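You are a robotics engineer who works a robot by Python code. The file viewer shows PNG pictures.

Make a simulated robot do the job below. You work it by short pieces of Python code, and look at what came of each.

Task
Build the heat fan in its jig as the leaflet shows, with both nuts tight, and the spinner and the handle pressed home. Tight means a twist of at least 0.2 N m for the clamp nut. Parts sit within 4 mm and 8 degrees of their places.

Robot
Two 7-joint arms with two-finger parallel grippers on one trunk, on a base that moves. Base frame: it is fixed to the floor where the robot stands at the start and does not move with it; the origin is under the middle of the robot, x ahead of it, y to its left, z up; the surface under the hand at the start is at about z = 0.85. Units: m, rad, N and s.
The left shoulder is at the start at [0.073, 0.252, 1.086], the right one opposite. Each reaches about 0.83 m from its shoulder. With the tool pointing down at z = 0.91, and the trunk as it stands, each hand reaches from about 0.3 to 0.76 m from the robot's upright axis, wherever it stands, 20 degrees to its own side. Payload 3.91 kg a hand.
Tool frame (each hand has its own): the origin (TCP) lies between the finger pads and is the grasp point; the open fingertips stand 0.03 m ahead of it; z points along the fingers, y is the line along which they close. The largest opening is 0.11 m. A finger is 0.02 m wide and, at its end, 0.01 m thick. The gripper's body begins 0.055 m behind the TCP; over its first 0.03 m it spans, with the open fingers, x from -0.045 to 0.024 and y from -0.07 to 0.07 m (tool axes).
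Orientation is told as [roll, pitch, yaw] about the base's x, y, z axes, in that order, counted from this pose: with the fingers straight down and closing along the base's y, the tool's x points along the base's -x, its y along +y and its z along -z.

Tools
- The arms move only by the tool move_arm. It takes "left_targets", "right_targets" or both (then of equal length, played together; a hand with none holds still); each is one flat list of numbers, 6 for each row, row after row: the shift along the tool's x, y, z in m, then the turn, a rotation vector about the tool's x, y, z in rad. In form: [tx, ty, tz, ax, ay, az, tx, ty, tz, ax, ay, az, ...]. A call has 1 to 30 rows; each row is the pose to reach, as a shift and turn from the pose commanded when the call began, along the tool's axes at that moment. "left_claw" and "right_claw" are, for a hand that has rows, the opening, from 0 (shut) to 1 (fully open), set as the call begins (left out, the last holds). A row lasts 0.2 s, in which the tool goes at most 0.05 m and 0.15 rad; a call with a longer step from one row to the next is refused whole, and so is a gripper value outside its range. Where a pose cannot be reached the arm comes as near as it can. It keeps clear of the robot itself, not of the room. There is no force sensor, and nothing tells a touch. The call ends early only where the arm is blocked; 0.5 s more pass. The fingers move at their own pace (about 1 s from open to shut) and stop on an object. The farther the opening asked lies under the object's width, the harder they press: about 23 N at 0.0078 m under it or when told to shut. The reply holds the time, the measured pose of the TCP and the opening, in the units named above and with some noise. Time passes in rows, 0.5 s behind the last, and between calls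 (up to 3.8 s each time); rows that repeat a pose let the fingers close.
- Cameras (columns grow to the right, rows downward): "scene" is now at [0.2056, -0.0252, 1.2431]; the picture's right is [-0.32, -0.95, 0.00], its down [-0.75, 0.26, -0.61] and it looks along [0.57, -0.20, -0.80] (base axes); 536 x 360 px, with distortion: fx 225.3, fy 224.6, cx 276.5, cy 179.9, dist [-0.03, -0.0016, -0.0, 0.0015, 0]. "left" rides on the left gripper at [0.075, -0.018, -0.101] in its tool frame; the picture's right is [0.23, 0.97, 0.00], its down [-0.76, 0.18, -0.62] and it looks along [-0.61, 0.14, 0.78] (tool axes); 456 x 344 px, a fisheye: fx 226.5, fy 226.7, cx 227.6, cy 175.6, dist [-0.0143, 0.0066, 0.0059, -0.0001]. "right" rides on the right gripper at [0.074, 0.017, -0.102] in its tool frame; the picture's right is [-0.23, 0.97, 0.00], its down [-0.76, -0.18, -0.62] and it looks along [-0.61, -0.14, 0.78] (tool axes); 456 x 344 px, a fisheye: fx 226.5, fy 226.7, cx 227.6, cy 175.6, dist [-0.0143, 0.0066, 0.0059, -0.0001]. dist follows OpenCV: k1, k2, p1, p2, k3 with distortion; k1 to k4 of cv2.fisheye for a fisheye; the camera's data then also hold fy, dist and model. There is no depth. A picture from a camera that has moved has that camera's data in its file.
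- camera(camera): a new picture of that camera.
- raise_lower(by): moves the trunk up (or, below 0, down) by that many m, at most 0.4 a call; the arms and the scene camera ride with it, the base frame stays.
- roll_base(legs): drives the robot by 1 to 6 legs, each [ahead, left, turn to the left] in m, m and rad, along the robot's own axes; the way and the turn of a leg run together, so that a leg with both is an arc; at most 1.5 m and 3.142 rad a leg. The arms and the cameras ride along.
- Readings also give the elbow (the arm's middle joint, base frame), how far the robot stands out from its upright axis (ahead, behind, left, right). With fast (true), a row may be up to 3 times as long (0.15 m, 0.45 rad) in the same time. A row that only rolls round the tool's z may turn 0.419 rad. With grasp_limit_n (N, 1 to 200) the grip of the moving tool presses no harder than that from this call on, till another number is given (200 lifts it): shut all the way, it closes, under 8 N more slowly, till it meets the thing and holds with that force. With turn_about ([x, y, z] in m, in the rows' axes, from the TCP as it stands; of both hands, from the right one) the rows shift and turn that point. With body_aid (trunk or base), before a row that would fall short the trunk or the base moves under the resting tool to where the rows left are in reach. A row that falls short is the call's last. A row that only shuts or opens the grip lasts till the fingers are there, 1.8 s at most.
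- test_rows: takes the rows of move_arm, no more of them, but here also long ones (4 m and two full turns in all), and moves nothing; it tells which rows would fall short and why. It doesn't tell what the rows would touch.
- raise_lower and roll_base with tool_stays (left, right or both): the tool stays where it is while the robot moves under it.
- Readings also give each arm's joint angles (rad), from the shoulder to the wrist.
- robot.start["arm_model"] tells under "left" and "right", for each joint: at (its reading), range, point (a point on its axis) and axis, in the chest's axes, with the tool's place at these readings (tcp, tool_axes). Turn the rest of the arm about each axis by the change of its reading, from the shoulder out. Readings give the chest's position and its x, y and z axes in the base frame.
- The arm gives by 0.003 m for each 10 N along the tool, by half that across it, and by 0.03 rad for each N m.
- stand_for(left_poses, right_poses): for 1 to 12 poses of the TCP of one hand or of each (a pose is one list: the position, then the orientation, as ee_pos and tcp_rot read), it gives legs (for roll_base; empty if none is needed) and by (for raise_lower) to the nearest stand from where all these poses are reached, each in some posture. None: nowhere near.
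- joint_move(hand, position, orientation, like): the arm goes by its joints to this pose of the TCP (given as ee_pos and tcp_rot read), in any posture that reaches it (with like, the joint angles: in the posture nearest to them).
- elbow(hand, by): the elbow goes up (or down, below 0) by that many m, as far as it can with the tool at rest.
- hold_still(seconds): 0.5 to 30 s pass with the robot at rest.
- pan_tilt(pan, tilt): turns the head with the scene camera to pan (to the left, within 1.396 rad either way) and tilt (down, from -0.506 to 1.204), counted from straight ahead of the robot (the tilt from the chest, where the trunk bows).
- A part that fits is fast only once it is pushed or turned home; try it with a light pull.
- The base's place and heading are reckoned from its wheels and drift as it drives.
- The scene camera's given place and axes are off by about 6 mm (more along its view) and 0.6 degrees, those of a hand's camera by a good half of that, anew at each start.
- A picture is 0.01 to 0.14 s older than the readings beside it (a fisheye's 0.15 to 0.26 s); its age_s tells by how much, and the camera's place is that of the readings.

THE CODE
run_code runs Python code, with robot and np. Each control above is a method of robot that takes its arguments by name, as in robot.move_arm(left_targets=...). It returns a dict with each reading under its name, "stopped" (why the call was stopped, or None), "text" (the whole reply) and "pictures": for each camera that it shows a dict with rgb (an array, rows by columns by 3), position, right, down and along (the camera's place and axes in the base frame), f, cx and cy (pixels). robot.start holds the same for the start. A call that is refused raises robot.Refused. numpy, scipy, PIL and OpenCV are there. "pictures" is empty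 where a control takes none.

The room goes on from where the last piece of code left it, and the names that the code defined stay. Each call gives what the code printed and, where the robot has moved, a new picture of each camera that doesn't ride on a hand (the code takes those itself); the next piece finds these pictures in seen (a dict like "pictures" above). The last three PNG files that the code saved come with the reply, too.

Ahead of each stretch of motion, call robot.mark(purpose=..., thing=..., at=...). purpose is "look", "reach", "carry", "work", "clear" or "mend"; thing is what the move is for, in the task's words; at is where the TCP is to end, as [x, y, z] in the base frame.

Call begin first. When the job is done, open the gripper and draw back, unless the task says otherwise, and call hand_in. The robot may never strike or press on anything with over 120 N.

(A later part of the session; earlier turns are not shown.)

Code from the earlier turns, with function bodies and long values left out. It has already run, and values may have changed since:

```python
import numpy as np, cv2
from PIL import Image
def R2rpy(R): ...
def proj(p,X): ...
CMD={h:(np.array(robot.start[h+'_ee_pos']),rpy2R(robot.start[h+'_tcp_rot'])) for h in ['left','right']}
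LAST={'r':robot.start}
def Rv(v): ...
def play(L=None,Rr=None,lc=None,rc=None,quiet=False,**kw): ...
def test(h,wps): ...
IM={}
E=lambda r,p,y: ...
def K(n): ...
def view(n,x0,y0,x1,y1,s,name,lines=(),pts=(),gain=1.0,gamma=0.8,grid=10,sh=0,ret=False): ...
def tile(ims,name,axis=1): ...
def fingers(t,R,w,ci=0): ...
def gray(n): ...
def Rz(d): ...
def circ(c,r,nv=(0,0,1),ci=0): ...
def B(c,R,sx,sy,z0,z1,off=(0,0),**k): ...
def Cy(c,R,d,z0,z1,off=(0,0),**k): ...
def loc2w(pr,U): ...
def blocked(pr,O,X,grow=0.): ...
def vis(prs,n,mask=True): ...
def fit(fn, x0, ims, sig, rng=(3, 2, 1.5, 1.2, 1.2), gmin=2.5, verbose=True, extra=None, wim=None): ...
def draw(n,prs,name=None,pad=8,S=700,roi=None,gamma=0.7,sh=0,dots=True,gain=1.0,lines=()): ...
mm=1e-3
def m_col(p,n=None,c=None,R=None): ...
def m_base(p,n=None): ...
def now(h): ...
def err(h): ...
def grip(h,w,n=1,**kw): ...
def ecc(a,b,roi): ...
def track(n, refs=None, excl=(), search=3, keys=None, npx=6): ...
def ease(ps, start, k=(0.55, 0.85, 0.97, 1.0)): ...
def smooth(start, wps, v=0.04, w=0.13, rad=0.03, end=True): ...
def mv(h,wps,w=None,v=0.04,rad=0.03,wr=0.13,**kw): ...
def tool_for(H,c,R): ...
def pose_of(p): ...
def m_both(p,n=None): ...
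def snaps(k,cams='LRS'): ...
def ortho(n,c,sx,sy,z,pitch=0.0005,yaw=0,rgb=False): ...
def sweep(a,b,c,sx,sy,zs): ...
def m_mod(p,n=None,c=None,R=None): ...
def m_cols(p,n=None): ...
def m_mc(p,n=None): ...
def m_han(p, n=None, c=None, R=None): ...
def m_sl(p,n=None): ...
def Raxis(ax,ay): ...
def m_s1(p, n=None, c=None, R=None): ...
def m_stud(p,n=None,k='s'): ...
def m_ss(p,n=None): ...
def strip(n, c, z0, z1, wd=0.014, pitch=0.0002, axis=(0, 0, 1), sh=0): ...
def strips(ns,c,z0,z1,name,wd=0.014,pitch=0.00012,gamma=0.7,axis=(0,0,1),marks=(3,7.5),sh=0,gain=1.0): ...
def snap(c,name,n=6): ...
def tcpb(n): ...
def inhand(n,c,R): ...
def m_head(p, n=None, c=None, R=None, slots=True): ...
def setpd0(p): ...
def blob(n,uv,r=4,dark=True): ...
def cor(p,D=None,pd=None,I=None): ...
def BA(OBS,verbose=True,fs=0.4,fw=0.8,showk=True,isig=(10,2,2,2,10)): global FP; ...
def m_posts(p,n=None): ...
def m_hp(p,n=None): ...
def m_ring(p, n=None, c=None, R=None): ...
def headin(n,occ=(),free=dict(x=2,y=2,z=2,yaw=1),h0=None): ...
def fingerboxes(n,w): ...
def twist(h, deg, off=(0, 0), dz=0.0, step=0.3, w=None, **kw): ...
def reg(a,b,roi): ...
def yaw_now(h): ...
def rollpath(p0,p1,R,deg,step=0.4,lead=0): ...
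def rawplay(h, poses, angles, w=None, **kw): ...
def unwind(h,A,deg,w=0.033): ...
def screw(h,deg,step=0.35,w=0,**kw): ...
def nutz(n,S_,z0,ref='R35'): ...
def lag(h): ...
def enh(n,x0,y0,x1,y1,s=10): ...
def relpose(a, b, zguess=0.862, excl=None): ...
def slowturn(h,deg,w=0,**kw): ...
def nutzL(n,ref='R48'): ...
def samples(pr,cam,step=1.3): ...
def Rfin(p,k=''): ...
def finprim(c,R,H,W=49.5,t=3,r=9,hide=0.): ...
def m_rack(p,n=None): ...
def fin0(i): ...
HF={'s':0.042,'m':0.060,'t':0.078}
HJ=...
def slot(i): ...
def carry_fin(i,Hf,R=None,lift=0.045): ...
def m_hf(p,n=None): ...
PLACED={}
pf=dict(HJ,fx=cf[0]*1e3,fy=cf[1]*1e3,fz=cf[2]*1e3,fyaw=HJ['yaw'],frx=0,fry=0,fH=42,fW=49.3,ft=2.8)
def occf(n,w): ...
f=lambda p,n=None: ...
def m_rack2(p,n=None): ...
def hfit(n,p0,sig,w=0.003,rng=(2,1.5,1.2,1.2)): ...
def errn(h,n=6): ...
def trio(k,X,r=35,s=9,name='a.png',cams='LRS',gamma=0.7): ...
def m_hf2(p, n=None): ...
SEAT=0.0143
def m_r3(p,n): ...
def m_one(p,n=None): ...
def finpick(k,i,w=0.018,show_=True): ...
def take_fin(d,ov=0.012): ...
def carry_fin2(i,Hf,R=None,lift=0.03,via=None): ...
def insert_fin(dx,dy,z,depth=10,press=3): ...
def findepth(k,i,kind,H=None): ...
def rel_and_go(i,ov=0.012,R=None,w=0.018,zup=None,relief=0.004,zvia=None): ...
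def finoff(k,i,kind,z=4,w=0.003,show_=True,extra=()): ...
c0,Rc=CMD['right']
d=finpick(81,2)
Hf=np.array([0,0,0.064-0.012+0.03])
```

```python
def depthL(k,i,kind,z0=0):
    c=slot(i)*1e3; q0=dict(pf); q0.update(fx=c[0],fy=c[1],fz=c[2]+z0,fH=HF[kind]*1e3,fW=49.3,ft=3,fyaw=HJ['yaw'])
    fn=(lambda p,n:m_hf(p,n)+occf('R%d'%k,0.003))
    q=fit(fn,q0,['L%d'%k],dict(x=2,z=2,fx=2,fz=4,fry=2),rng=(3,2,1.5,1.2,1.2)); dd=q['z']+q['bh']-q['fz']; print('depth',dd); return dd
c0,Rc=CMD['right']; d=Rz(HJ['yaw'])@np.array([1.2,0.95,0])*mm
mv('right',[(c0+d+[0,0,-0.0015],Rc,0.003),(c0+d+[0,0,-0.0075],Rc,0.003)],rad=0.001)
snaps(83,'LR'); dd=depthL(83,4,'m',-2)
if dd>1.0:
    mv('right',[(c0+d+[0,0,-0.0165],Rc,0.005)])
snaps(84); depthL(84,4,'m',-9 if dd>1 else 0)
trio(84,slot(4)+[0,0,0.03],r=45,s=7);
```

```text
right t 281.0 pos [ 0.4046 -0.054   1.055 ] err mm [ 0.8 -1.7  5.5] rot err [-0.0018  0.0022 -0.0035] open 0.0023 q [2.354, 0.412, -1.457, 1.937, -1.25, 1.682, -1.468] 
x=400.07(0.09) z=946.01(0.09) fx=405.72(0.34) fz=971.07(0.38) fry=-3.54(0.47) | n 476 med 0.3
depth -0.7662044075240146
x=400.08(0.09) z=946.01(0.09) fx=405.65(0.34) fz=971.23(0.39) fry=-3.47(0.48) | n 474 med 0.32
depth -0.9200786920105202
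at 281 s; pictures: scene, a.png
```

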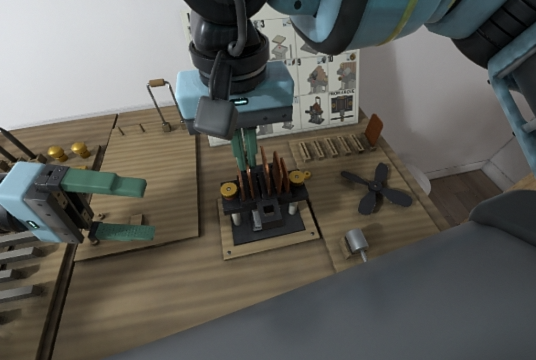

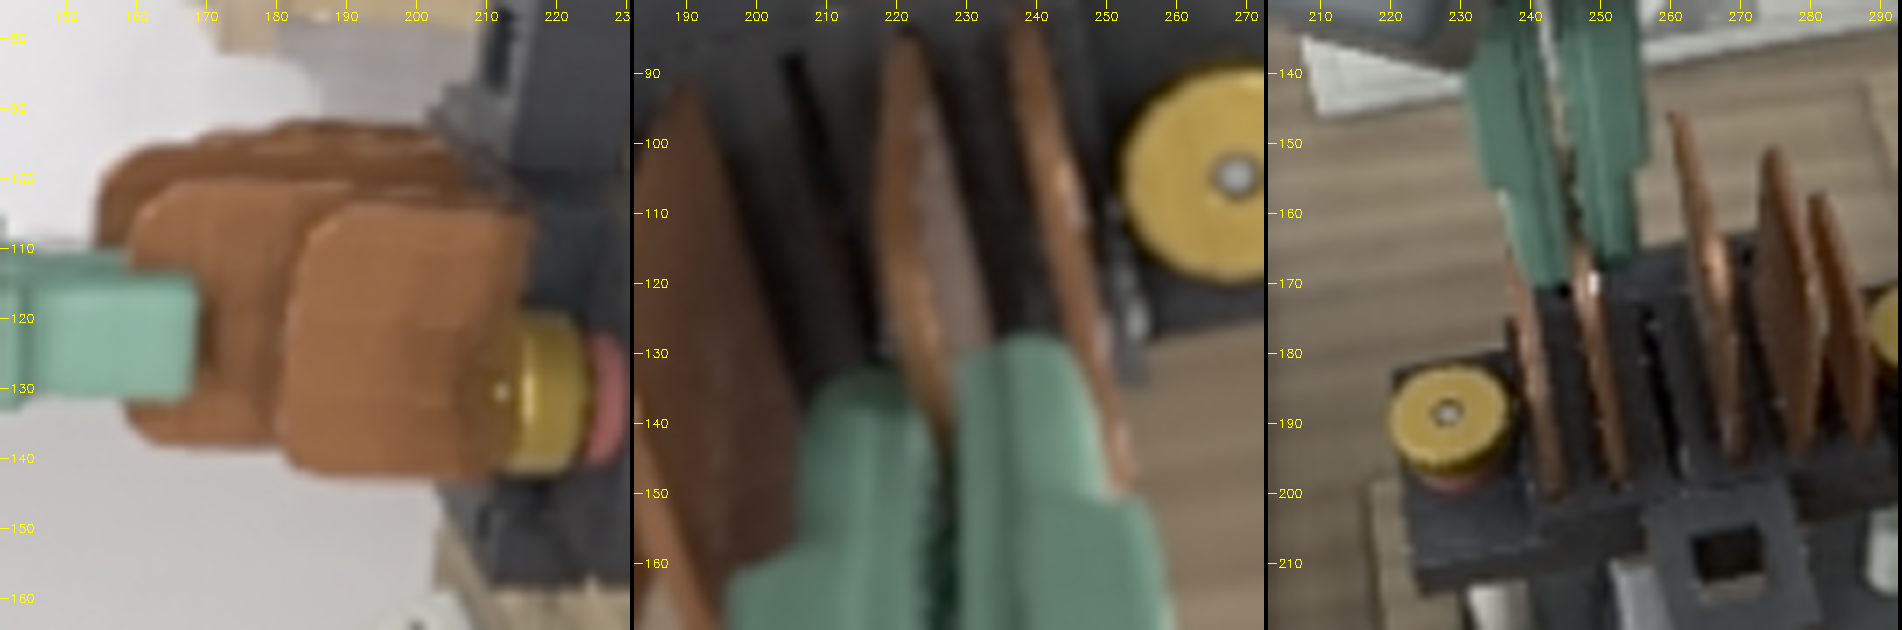

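```python
def finoff(k,i,kind,z=4,w=0.003,show_=True,sry=0.3):
    c=slot(i)*1e3; q0=dict(pf); q0.update(fx=c[0],fy=c[1],fz=c[2]+z,fH=HF[kind]*1e3,fW=49.3,ft=3,fyaw=HJ['yaw'])
    out={}; ims=[]
    fn=(lambda p,n:m_hf(p,n)+occf('R%d'%k,w))
    def off(q): return Rz(q['yaw']).T@(np.array([q['fx'],q['fy'],q['fz']])-(np.array([q['x'],q['y'],q['z']+q['bh']])+Rz(q['yaw'])@np.array([0,(i-2.5)*14,0])))
    qL=fit(fn,q0,['L%d'%k],dict(x=2,z=2,fx=2,fz=2,fry=sry,fH=0.3),rng=(2,1.5,1.2,1.2)); o=off(qL); print('L',np.round(o,2))
    q0.update(fx=c[0]+o[0],fz=c[2]+max(o[2],0.4) if z>=0 else c[2]+o[2],fry=qL['fry'],fH=qL['fH'])
    q1=dict(q0); t,R=tcpb('R%d'%k); b=t+R@Hf; q1.update(fy=b[1]*1e3,fx=b[0]*1e3)
    qR=fit(fn,q1,['R%d'%k],dict(x=2,y=2,fy=2,fx=1.0,fyaw=0.5,yaw=1),rng=(2,1.5,1.2,1.2)); print('R',np.round(off(qR),2),'dyaw',qR['fyaw']-qR['yaw'])
    qS=fit(fn,q0,['S%d'%k],dict(x=2,y=2,fy=2,fx=1.0,fyaw=0.5),rng=(2,1.5,1.2,1.2)); print('S',np.round(off(qS),2),'dyaw',qS['fyaw']-qS['yaw'])
    if show_:
        for cam,q,r in (('L',qL,36),('R',qR,36),('S',qS,26)):
            n=cam+str(k); uv=proj(K(n),slot(i)+[0,0,0.015 if cam!='L' else 0.03])[0]
            ims.append(draw(n,fn(q,n),None,S=640,roi=(uv[0]-r,uv[1]-r,uv[0]+r,uv[1]+r)))
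        tile(ims,'a.png')
    return o,off(qR),off(qS)
o=finoff(84,4,'m',z=0.5)
a=[ortho(n,slot(3)[:2]-[0.012,0],0.05,0.06,slot(4)[2],pitch=0.0001,yaw=HJ['yaw'],rgb=True) for n in ('R82','R84','S84')]
a=[(np.clip(x/255*2.2,0,1)**0.7*255).astype(np.uint8) for x in a]
tile(a,'b.png')
```

```text
x=400.07(0.09) z=946.01(0.09) fx=402.45(0.22) fz=971.76(0.40) fry=0.14(0.26) fH=64.00(0.30) | n 474 med 0.3
L [0.03 0.   1.45]
x=400.38(0.05) y=-75.54(0.05) yaw=-6.26(0.06) fx=402.85(0.40) fy=-54.94(0.11) fyaw=-6.54(0.31) | n 752 med 0.3
R [ 0.21 -0.25  1.45] dyaw -0.2783187620213887
x=399.67(0.12) y=-75.30(0.08) fx=402.68(0.99) fy=-54.89(0.20) fyaw=-6.23(0.34) | n 567 med 0.21
S [ 0.7  -0.38  1.45] dyaw 0.22055373234876097
at 281 s; pictures: a.png, b.png
```

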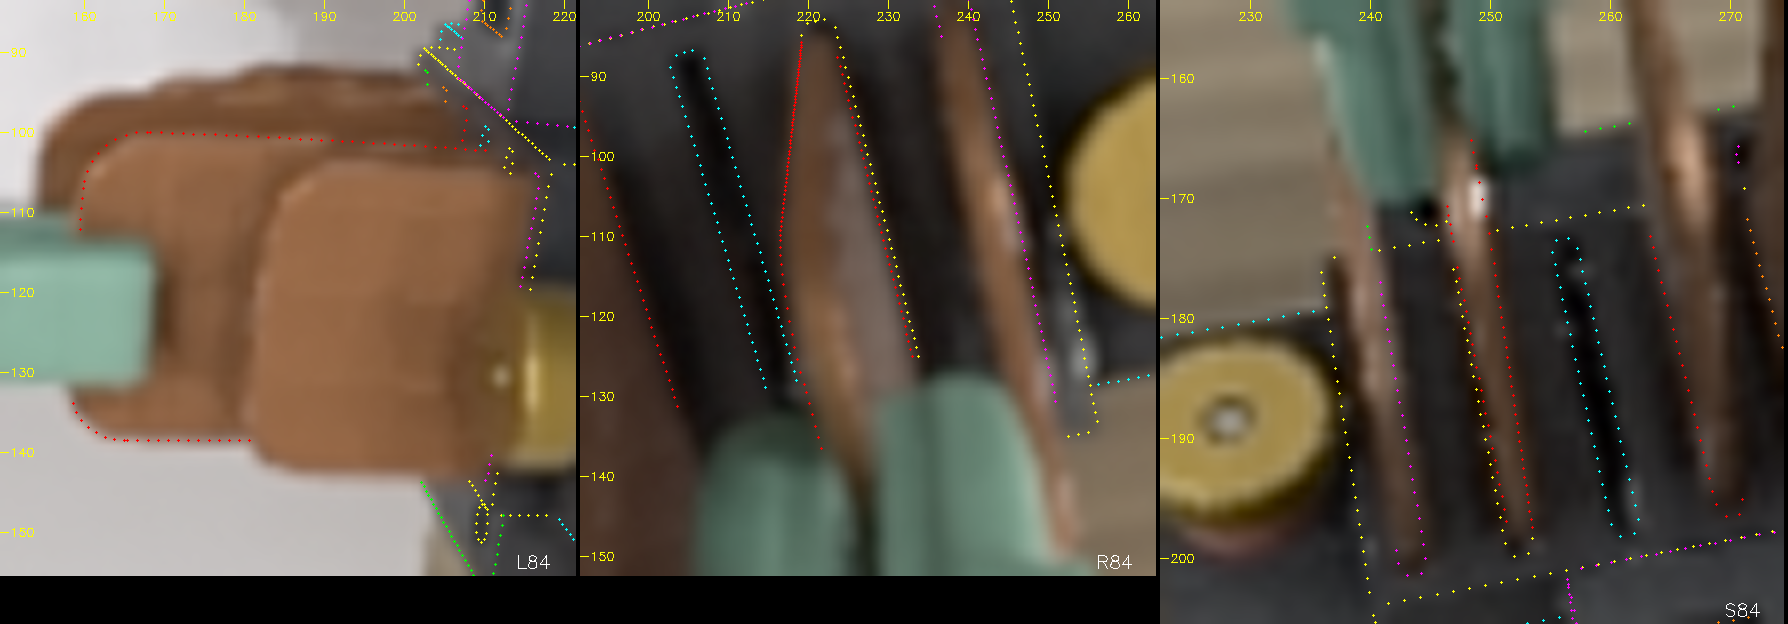

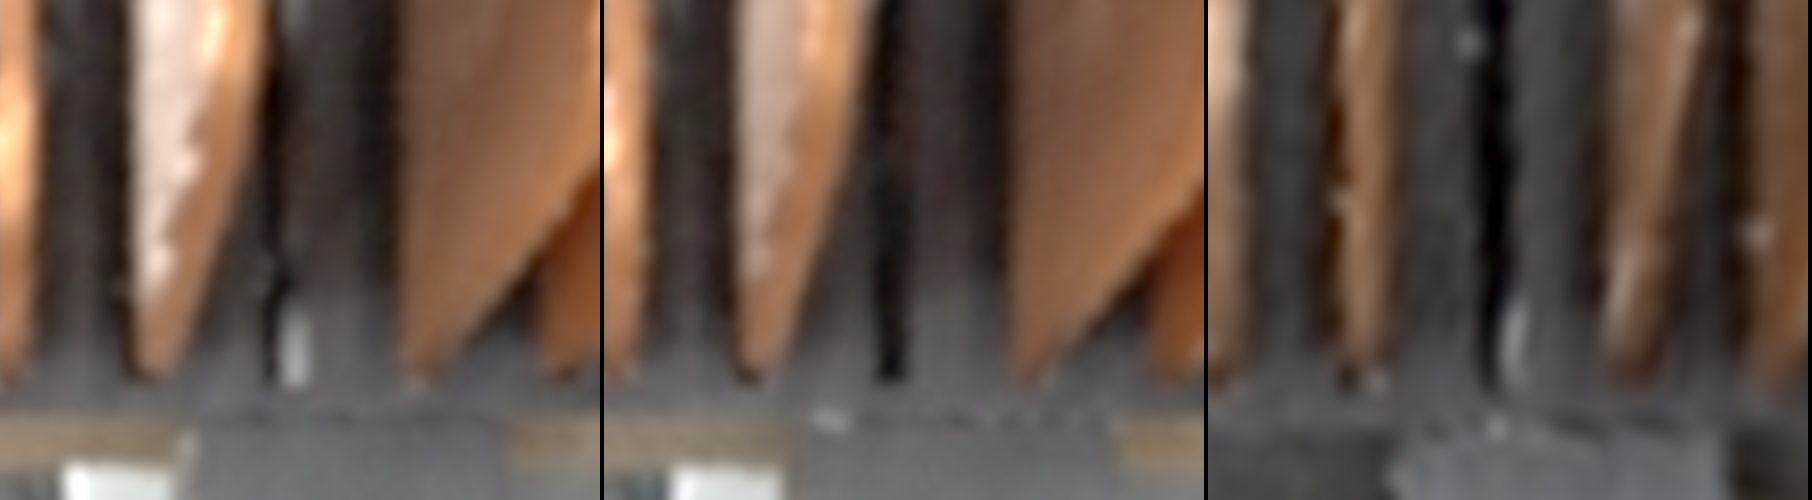

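```python
c0,Rc=CMD['right']; d=Rz(HJ['yaw'])@np.array([-0.8,0.7,0])*mm
robot.mark(purpose='mend',thing='mid fin',at=[float(c0[0]+d[0]),float(c0[1]+d[1]),float(c0[2]-0.007)])
up=np.array([0,0,0.004])
play(Rr=[(c0+up*0.8+d*0.2,Rc),(c0+up+d*0.5,Rc),(c0+up+d*0.8,Rc),(c0+up+d,Rc),(c0+up*0.9+d,Rc),(c0+up*0.7+d,Rc),(c0+up*0.6+d,Rc)])
snaps(85)
o=finoff(85,4,'m',z=0)
```

```text
right t 282.5 pos [ 0.4044 -0.0528  1.0508] err mm [ 1.3 -1.2 -1.1] rot err [-0.0018  0.0022 -0.0015] open 0.0023 q [2.347, 0.41, -1.461, 1.944, -1.255, 1.679, -1.464] 
x=400.00(0.09) z=946.11(0.08) fx=402.13(0.25) fz=969.05(0.43) fry=0.07(0.28) fH=63.95(0.30) | n 475 med 0.3
L [-0.22 -0.02 -1.35]
x=400.71(0.05) y=-75.05(0.05) yaw=-6.23(0.06) fx=402.52(0.40) fy=-53.50(0.11) fyaw=-6.36(0.33) | n 741 med 0.27
R [-0.53  0.63  0.4 ] dyaw -0.1358095648026536
x=399.89(0.12) y=-75.31(0.08) fx=402.38(0.99) fy=-53.82(0.21) fyaw=-6.15(0.38) | n 540 med 0.2
S [0.06 0.63 0.4 ] dyaw 0.29875935866958425
at 283 s; pictures: scene, a.png
```

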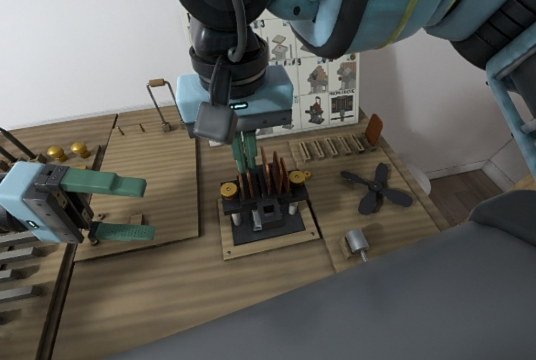

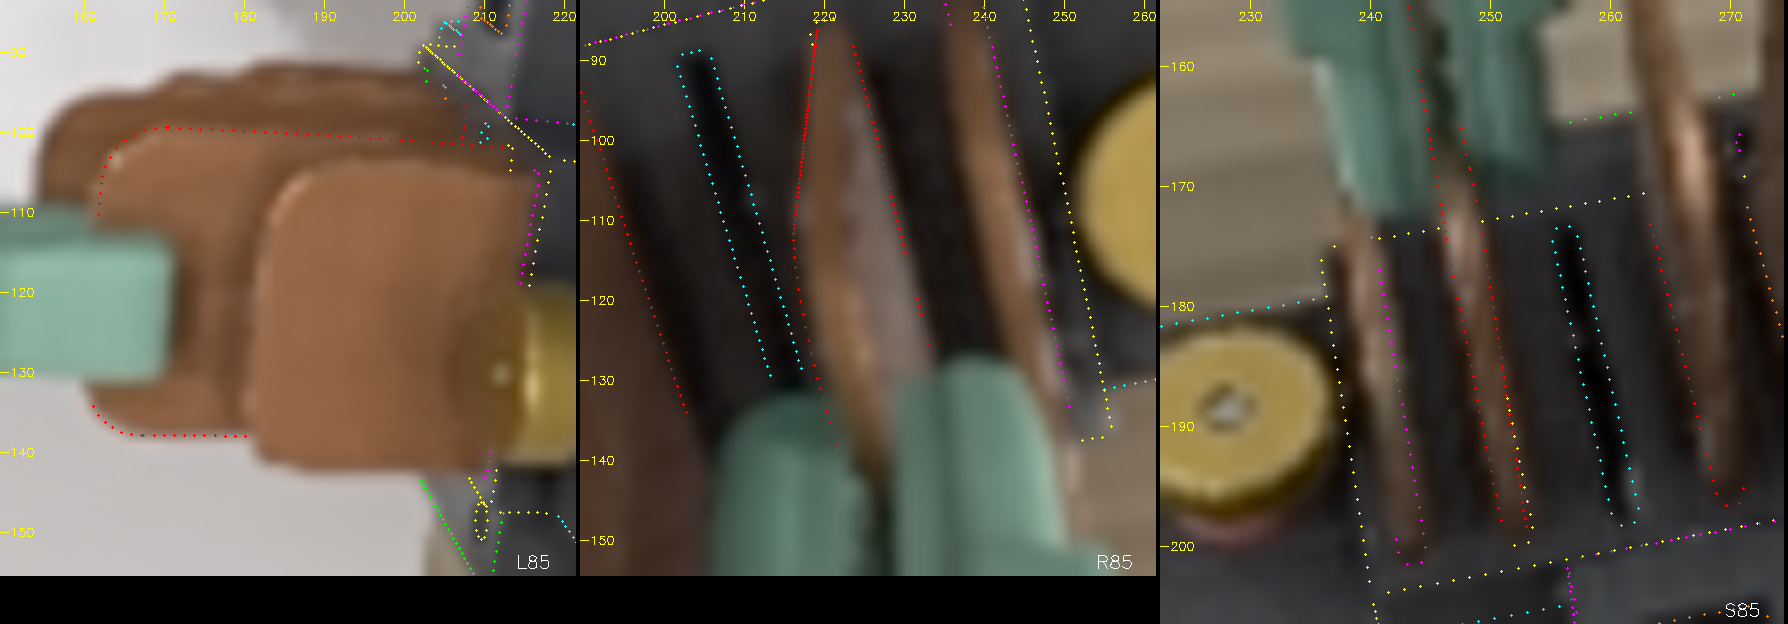

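```python
c0,Rc=CMD['right']; d=Rz(HJ['yaw'])@np.array([0.1,-0.2,0])*mm
robot.mark(purpose='carry',thing='mid fin',at=[float(c0[0]),float(c0[1]),float(c0[2]-0.010)])
mv('right',[(c0+d+[0,0,-0.0115],Rc,0.004)],rad=0.002)
snaps(86); o=finoff(86,4,'m',z=-8.6,show_=False)
trio(86,slot(4)+[0,0,0.03],r=45,s=7);
```

```text
right t 283.5 pos [ 0.4028 -0.0527  1.0439] err mm [-0.3 -0.9  3.5] rot err [-0.0028  0.0023 -0.0015] open 0.0023 q [2.335, 0.41, -1.47, 1.95, -1.271, 1.672, -1.461] 
x=399.53(0.10) z=946.35(0.09) fx=401.59(0.28) fz=961.06(0.45) fry=0.01(0.28) fH=63.97(0.30) | n 462 med 0.3
L [-0.29 -0.03 -9.59]
x=400.09(0.05) y=-75.38(0.05) yaw=-6.15(0.06) fx=400.94(0.42) fy=-53.33(0.22) fyaw=-6.31(0.49) | n 740 med 0.32
R [-1.52  1.01 -9.59] dyaw -0.15114130630697264
x=399.74(0.12) y=-75.23(0.07) fx=402.37(1.00) fy=-54.20(0.30) fyaw=-6.34(0.44) | n 515 med 0.2
S [ 0.25  0.19 -9.59] dyaw 0.10417262257247817
at 284 s; pictures: scene, a.png
```

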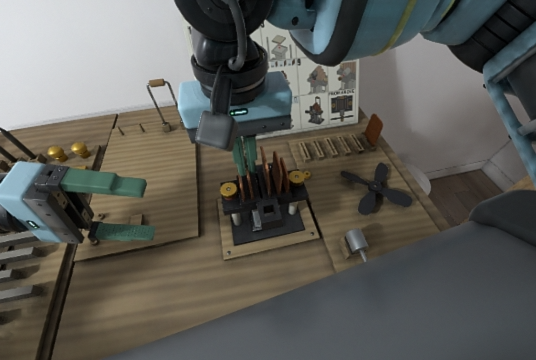

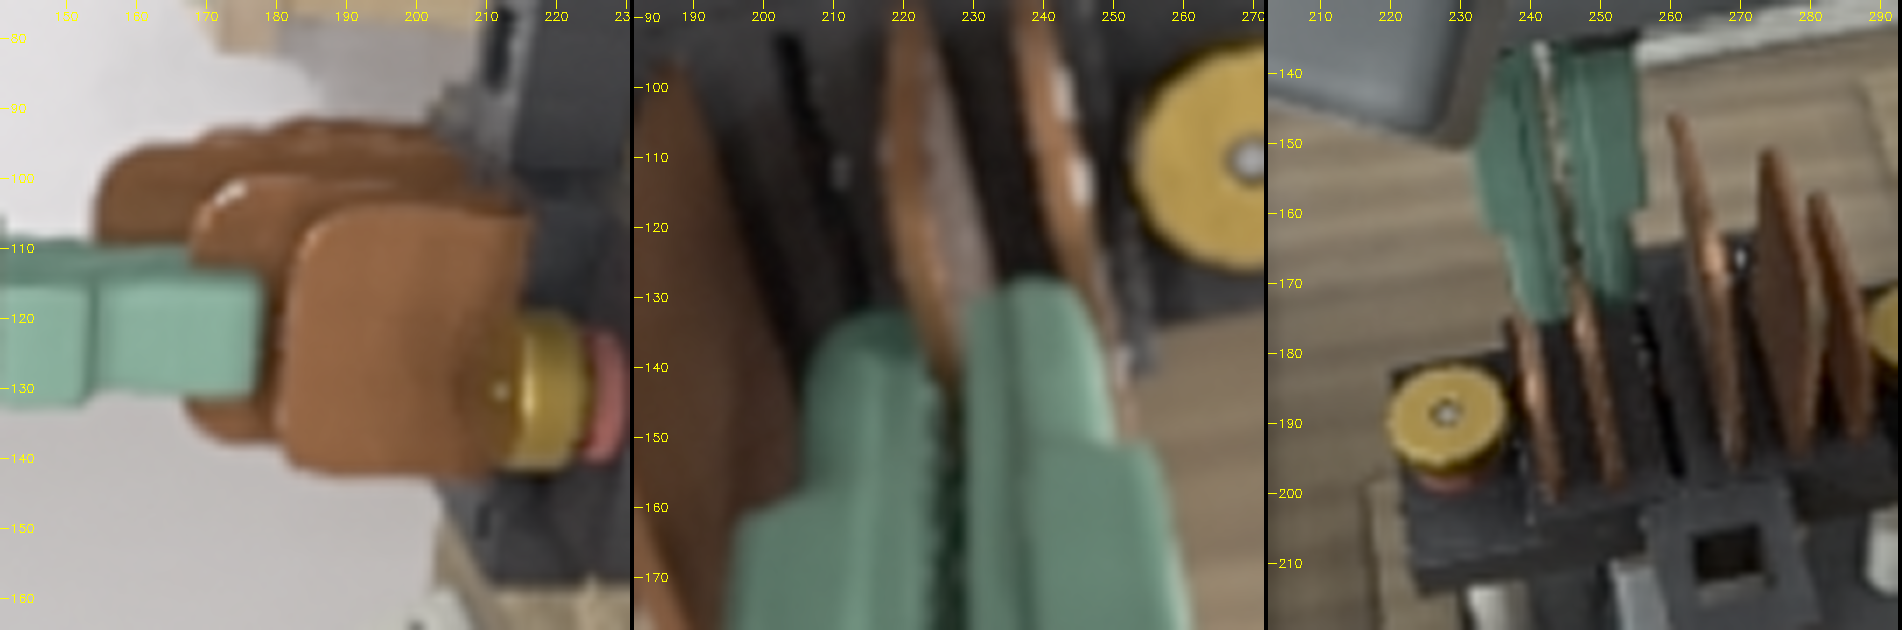

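```python
PLACED[4]='m'
c0,Rc=CMD['right']
RE=E(0,0,-95.75)
g=fin0(6)+[0,0,0.080-0.026+0.030]-np.array([0.0005,-0.0015,0])
print(g)
t3=slot(3)+[0,0,0.004+0.084]
test('right',[([c0[0],c0[1],1.082],Rc),([c0[0]+0.06,c0[1]-0.03,1.082],E(0,0,-20)),(g+[0,0,0.05],RE),(g,RE),(g+[0,0,0.05],RE),(t3+[0.085,-0.02,0.01],RE),(t3+[0,0,0.01],RE),(t3,RE)])
```

```text
[ 0.522  -0.3927  0.945 ]
every row is in reach
at 284 s; pictures: scene
```

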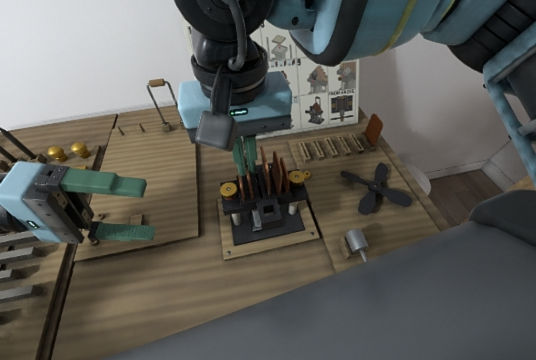

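```python
c0,Rc=CMD['right']
robot.mark(purpose='clear',thing='mid fin',at=[float(c0[0]),float(c0[1]),1.082])
ps=[(c0+[0,0,0.003*f],Rc) for f in (0.6,1,1)]
ps+=smooth(ps[-1],[([c0[0],c0[1],1.075],Rc,0.02),([c0[0]+0.012,c0[1]-0.003,1.084],Rc,0.02)],rad=0.008)
play(Rr=ps,rc=0.010/0.11,quiet=True)
robot.mark(purpose='reach',thing='tall fin',at=[float(v) for v in g])
mv('right',[([c0[0]+0.08,c0[1]-0.05,1.084],E(0,0,-25)),(g+[0,0,0.06],RE),(g+[0,0,0.030],RE,0.015)],w=0.066,rad=0.02)
snaps(87)
tile([IM[c+'87']['rgb'].astype(np.uint8) for c in 'LR'],'a.png')
trio(87,fin0(6)+[0,0,0.06],r=70,s=6,name='b.png',cams='RS');
```

```text
right t 289.1 pos [ 0.5212 -0.3944  0.9752] err mm [-0.8 -1.7  0.2] rot err [-0.003   0.0003 -0.0008] open 0.0655 q [2.248, 1.089, -1.632, 1.656, -1.487, 1.653, -0.902]
at 289 s; pictures: scene, a.png, b.png
```

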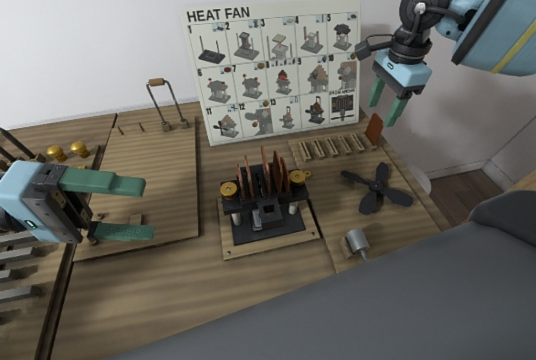

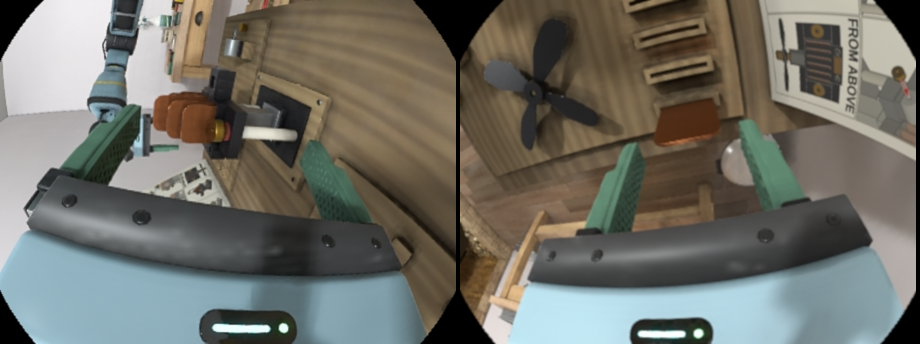

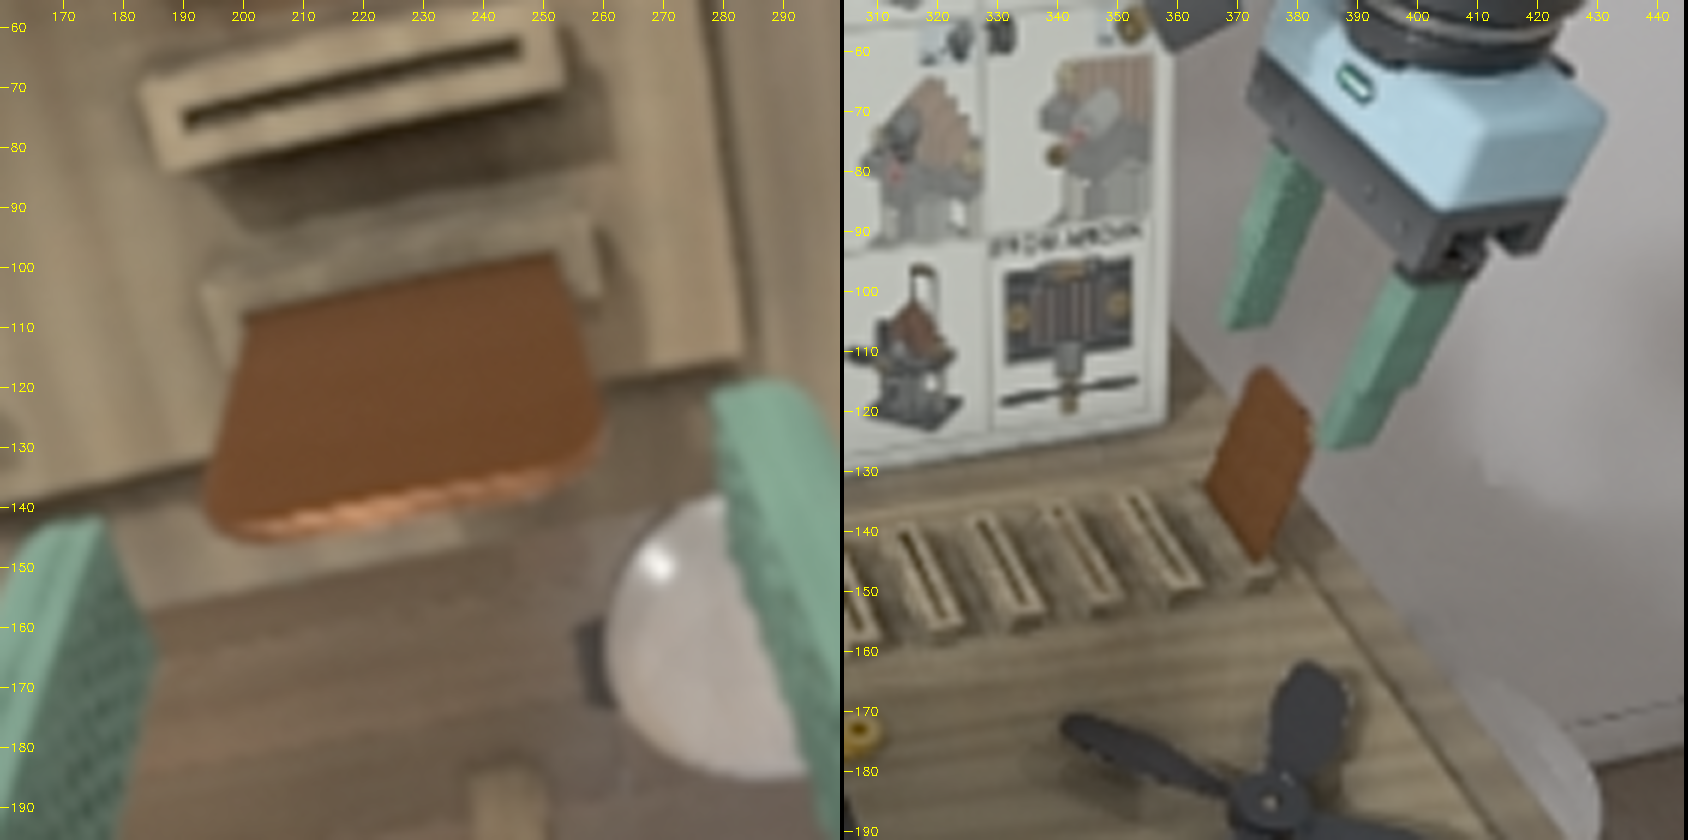

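```python
n='R87'; c=fin0(6)*1e3
fn=lambda p,n_:m_one(p)+occf(n,0.066)
q=fit(fn,dict(x=c[0],y=c[1],yaw=-5.8,rx=0,H=80),[n],dict(x=2,y=2,yaw=1,rx=0.3,H=0.5),rng=(3,2,1.5,1.2,1.2))
pr=m_one(q)[0]; top=pr['c']+pr['R']@np.array([0,0,pr['h'][2]])
t,R=tcpb(n); d=top-(t+R@np.array([0,0,0.03])); print('fin top - tip centre',d*1e3,np.degrees(R2rpy(R)))
uv=proj(K(n),top)[0]
a=draw(n,fn(q,n),None,S=700,roi=(uv[0]-50,uv[1]-55,uv[0]+50,uv[1]+45))
b=view(n,10,10,150,160,5,None,ret=True,gamma=0.6)
c_=view(n,310,10,410,130,6,None,ret=True,gamma=1.0,sh=1.5)
tile([a,b,c_],'a.png')
```

```text
x=524.82(0.17) y=-394.52(0.51) yaw=-6.09(0.61) rx=0.02(0.29) H=79.98(0.48) | n 55 med 0.34
fin top - tip centre [ 3.8157 -0.6995 -3.8916] [ -0.0026  -0.1708 -95.7528]
at 289 s; pictures: a.png
```

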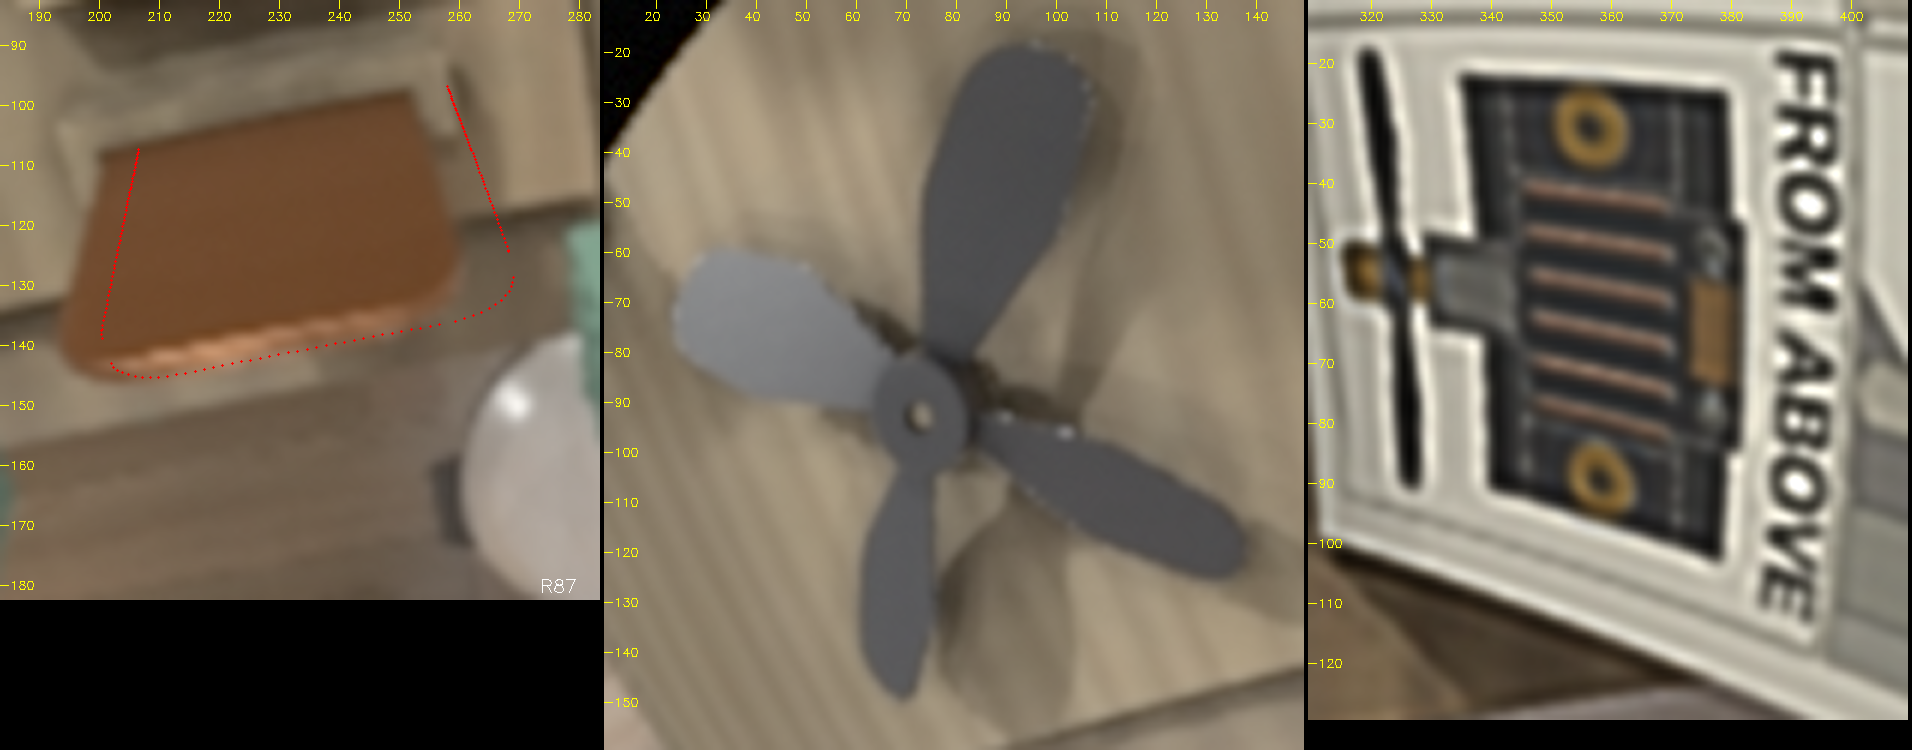

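```python
q=fit(fn,dict(x=519,y=-394.5,yaw=-5.8,rx=0,H=80),[n],dict(x=2,y=2,yaw=1,rx=0.3,H=0.5),rng=(2,1.5,1.2,1.2))
pr=m_one(q)[0]; top=pr['c']+pr['R']@np.array([0,0,pr['h'][2]])
t,R=tcpb(n); d=top-(t+R@np.array([0,0,0.03])); print('fin top - tip centre',d*1e3,np.degrees(R2rpy(R)))
a=draw(n,fn(q,n),None,S=900,roi=(165,80,295,165),lines=fingers(t,R,0.0655+0.003,1))
# yaw of the empty rack slots in this picture
o=ortho(n,fin0(5)[:2],0.09,0.09,0.873,pitch=0.00012,yaw=-5.8,rgb=True)
tile([a,np.clip(o*1.3,0,255).astype(np.uint8)],'a.png')
```

```text
x=519.47(0.11) y=-393.41(0.32) yaw=-6.90(0.47) rx=0.17(0.25) H=80.17(0.37) | n 147 med 0.26
fin top - tip centre [-1.5583  0.2051 -3.7043] [ -0.0026  -0.1708 -95.7528]
at 289 s; pictures: a.png
```

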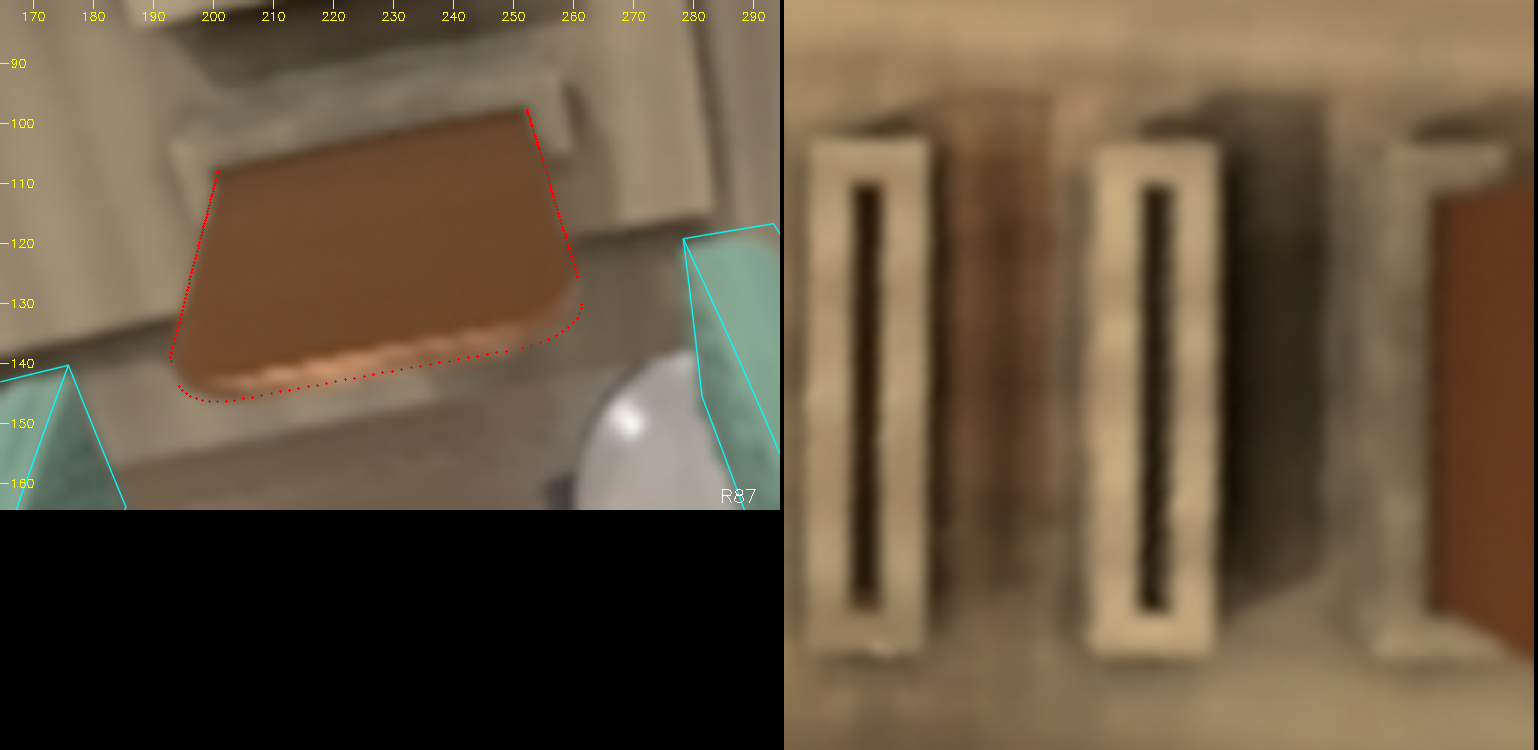

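```python
c0,Rc=CMD['right']; RE=E(0,0,-96.2)
g=c0+d+[0,0,-0.026]
play(Rr=smooth(CMD['right'],[(g+[0,0,0.018],RE,0.012),(g,RE,0.010)],rad=0.004),quiet=True)
grip('right',0.040,1)
snaps(88,'RS')
print(LAST['r']['right_opening'])
trio(88,fin0(6)+[0,0,0.05],r=60,s=6,name='b.png',cams='RS');
```

```text
right t 291.0 pos [ 0.5204 -0.3935  0.9442] err mm [-0.1 -1.  -1.1] rot err [-0.0012 -0.0019 -0.003 ] open 0.0493 q [2.192, 1.1, -1.644, 1.676, -1.52, 1.592, -0.887] 
0.0493
at 291 s; pictures: scene, b.png
```

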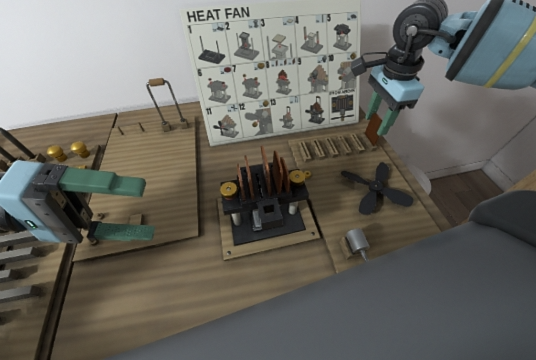

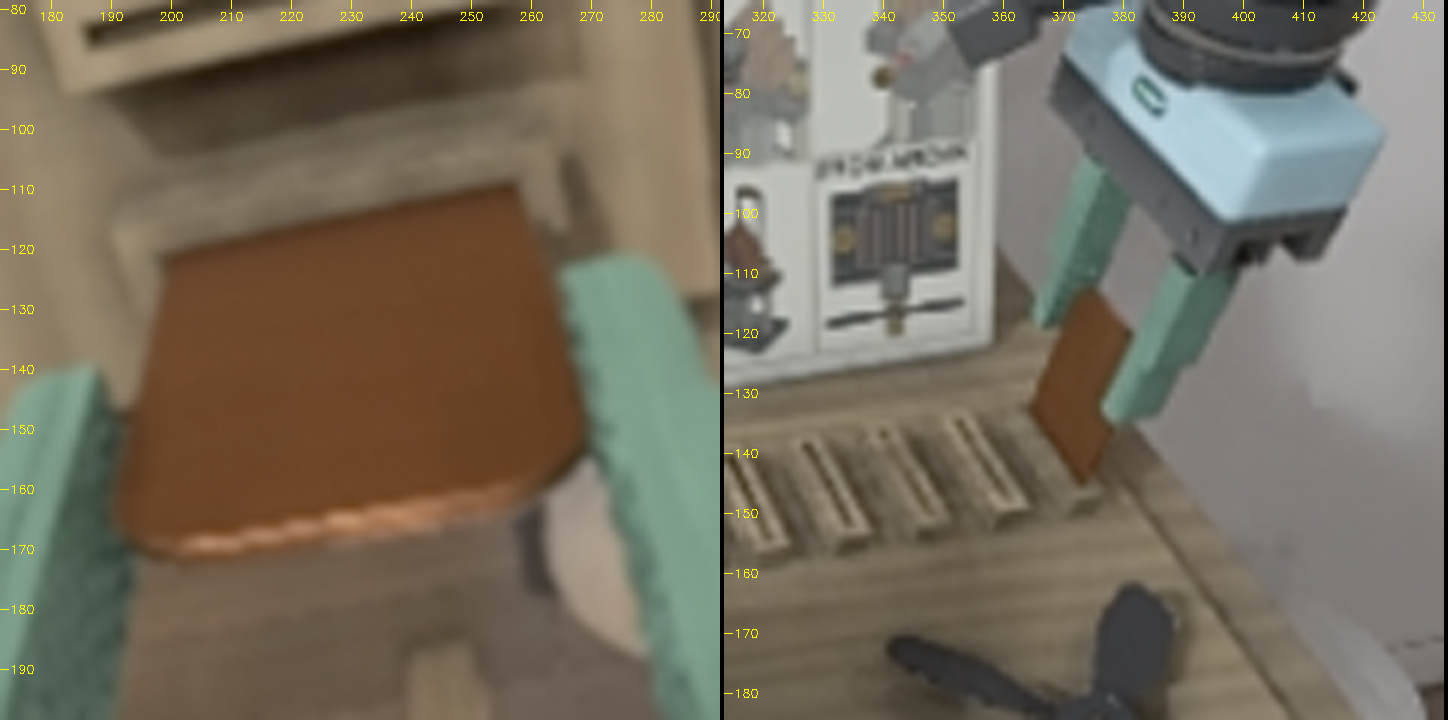

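```python
Hf=np.array([0,0,0.0835]); c0,Rc=CMD['right']; RE=E(0,0,-96.35); xd=Rz(HJ['yaw'])@np.array([1,0,0])
t=slot(3)+[0,0,0.0045]-RE@Hf-np.array([0.0003,-0.0015,0.0])
robot.mark(purpose='carry',thing='tall fin',at=[float(t[0]),float(t[1]),float(t[2]-0.014)])
mv('right',[(c0+[0,0,0.04],Rc,0.02),(t+xd*0.10+[0,-0.025,0.019],RE),(t+xd*0.065+[0,0,0.019],RE),(t+[0,0,0.019],RE,0.02),(t,RE,0.006)],rad=0.012)
snaps(89)
trio(89,slot(3)+[0,0,0.04],r=45,s=7);
```

```text
right t 295.5 pos [ 0.4    -0.0689  1.0581] err mm [-0.8 -2.  -1.4] rot err [-0.0012 -0.0019 -0.0004] open 0.0493 q [2.471, 0.459, -1.552, 1.967, -1.176, 1.613, 0.059]
at 295 s; pictures: scene, a.png
```

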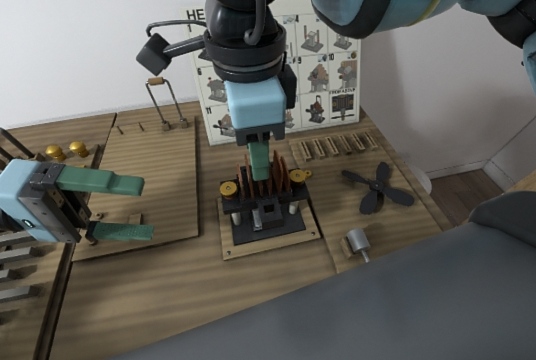

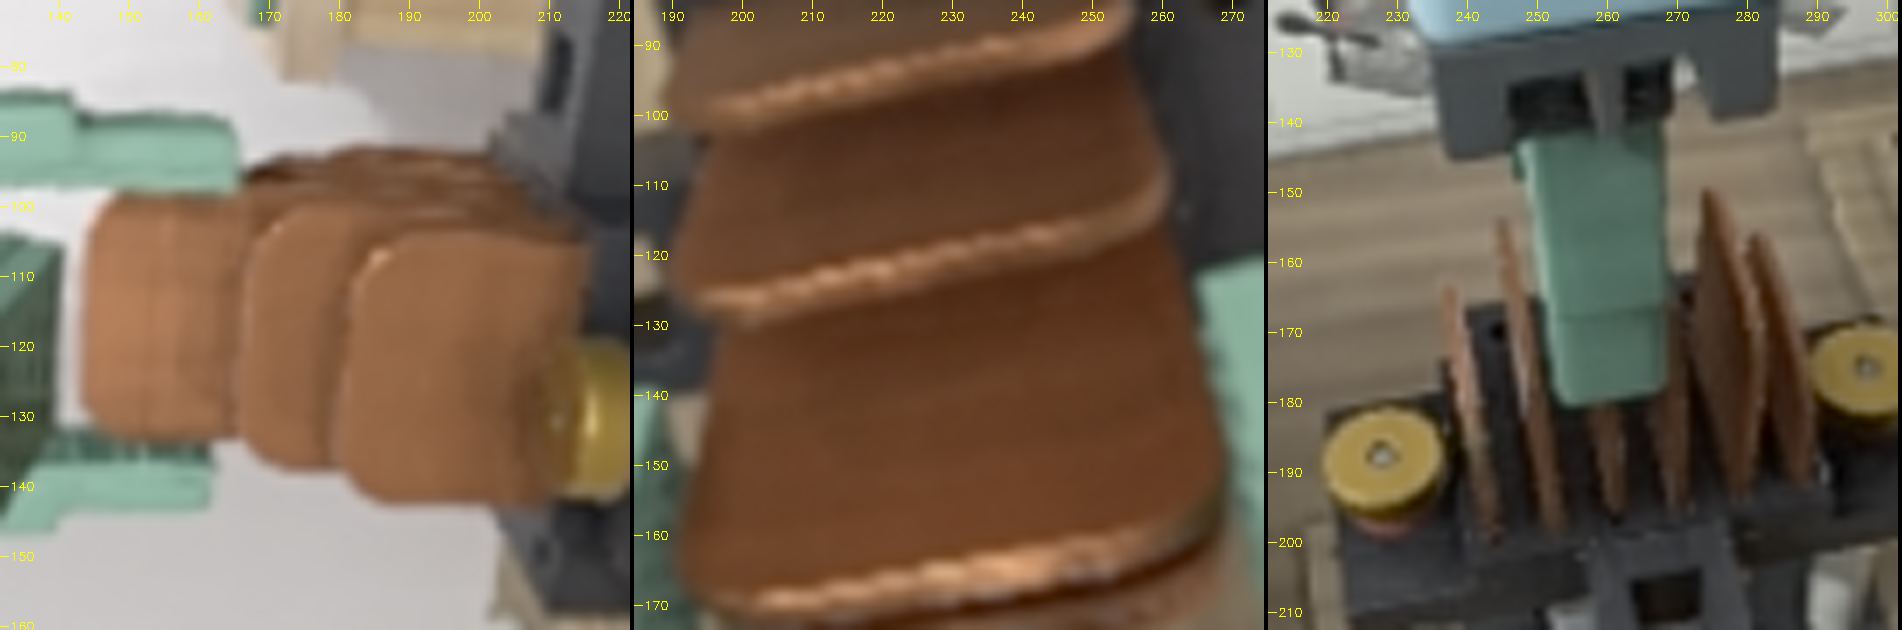

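```python
def m_hf3(p,n=None):
    c=np.array([p['fx'],p['fy'],p['fz']])*mm; R=Rz(p['fyaw'])@Rv(np.radians([p['frx'],p['fry'],0]))
    hc,hR=pose_of(p)
    return [finprim(c,R,p['fH'],p['fW'],p['ft'])]+m_head(p)+[Cy(hc,hR,0.026,0.018,0.030,off=(0,s*0.056),occ=True) for s in (1,-1)]+[finprim(hc+hR@np.array([0,(i-2.5)*0.014,SEAT]),hR,HF[k]*1e3,W=p['fW']) for i,k in PLACED.items()]
def off3(q,i=3): return Rz(q['yaw']).T@(np.array([q['fx'],q['fy'],q['fz']])-(np.array([q['x'],q['y'],q['z']+q['bh']])+Rz(q['yaw'])@np.array([0,(i-2.5)*14,0])))
def lastoff(k,z=4,show_=True):
    c=slot(3)*1e3; q0=dict(pf); q0.update(fx=c[0],fy=c[1],fz=c[2]+z,fH=80,fW=49.6,ft=3,fyaw=HJ['yaw'])
    fn=(lambda p,n:m_hf3(p,n)+occf('R%d'%k,0.05))
    qL=fit(fn,q0,['L%d'%k],dict(x=2,z=2,fx=2,fz=2,fry=0.2),rng=(2,1.5,1.2,1.2)); o=off3(qL); print('L',np.round(o,2))
    q0.update(fx=c[0]+o[0],fz=c[2]+o[2])
    q1=dict(q0); t,R=tcpb('R%d'%k); b=t+R@Hf; q1.update(fy=b[1]*1e3,fx=b[0]*1e3)
    qR=fit(fn,q1,['R%d'%k],dict(x=2,y=2,fy=2,fx=2.0,fyaw=1,yaw=1),rng=(2,1.5,1.2,1.2)); print('R',np.round(off3(qR),2),'dyaw',qR['fyaw']-qR['yaw'])
    qS=fit(fn,q0,['S%d'%k],dict(x=2,y=2,fy=2,fx=1.0,fyaw=0.2),rng=(2,1.5,1.2,1.2)); print('S',np.round(off3(qS),2),'dyaw',qS['fyaw']-qS['yaw'])
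    if show_:
        ims=[]
        for cam,q,r,h in (('L',qL,44,0.04),('R',qR,60,0.04),('S',qS,26,0.005)):
            n=cam+str(k); uv=proj(K(n),slot(3)+[0,0,h])[0]
            ims.append(draw(n,fn(q,n),None,S=640,roi=(uv[0]-r,uv[1]-r,uv[0]+r,uv[1]+r)))
        tile(ims,'a.png')
    a=ortho('S%d'%k,slot(3)[:2]-[0.015,0.004],0.04,0.09,slot(4)[2],pitch=0.00008,yaw=HJ['yaw'],rgb=True)
    Image.fromarray((np.clip(a/255*2.2,0,1)**0.7*255).astype(np.uint8)).save('b.png')
lastoff(89)
```

```text
x=400.09(0.06) z=947.07(0.07) fx=400.24(0.29) fz=975.47(0.18) fry=0.01(0.20) | n 653 med 0.26
L [-0.64 -0.07  4.1 ]
x=399.15(0.05) y=-75.59(0.05) yaw=-6.35(0.08) fx=399.48(0.13) fy=-69.44(0.08) fyaw=-6.99(0.42) | n 831 med 0.43
R [-0.35 -0.85  4.1 ] dyaw -0.6376488875099193
x=399.78(0.11) y=-75.55(0.06) fx=400.11(0.97) fy=-68.58(0.30) fyaw=-6.42(0.20) | n 757 med 0.24
S [-0.46 -0.04  4.1 ] dyaw 0.02687622994058092
at 295 s; pictures: a.png, b.png
```

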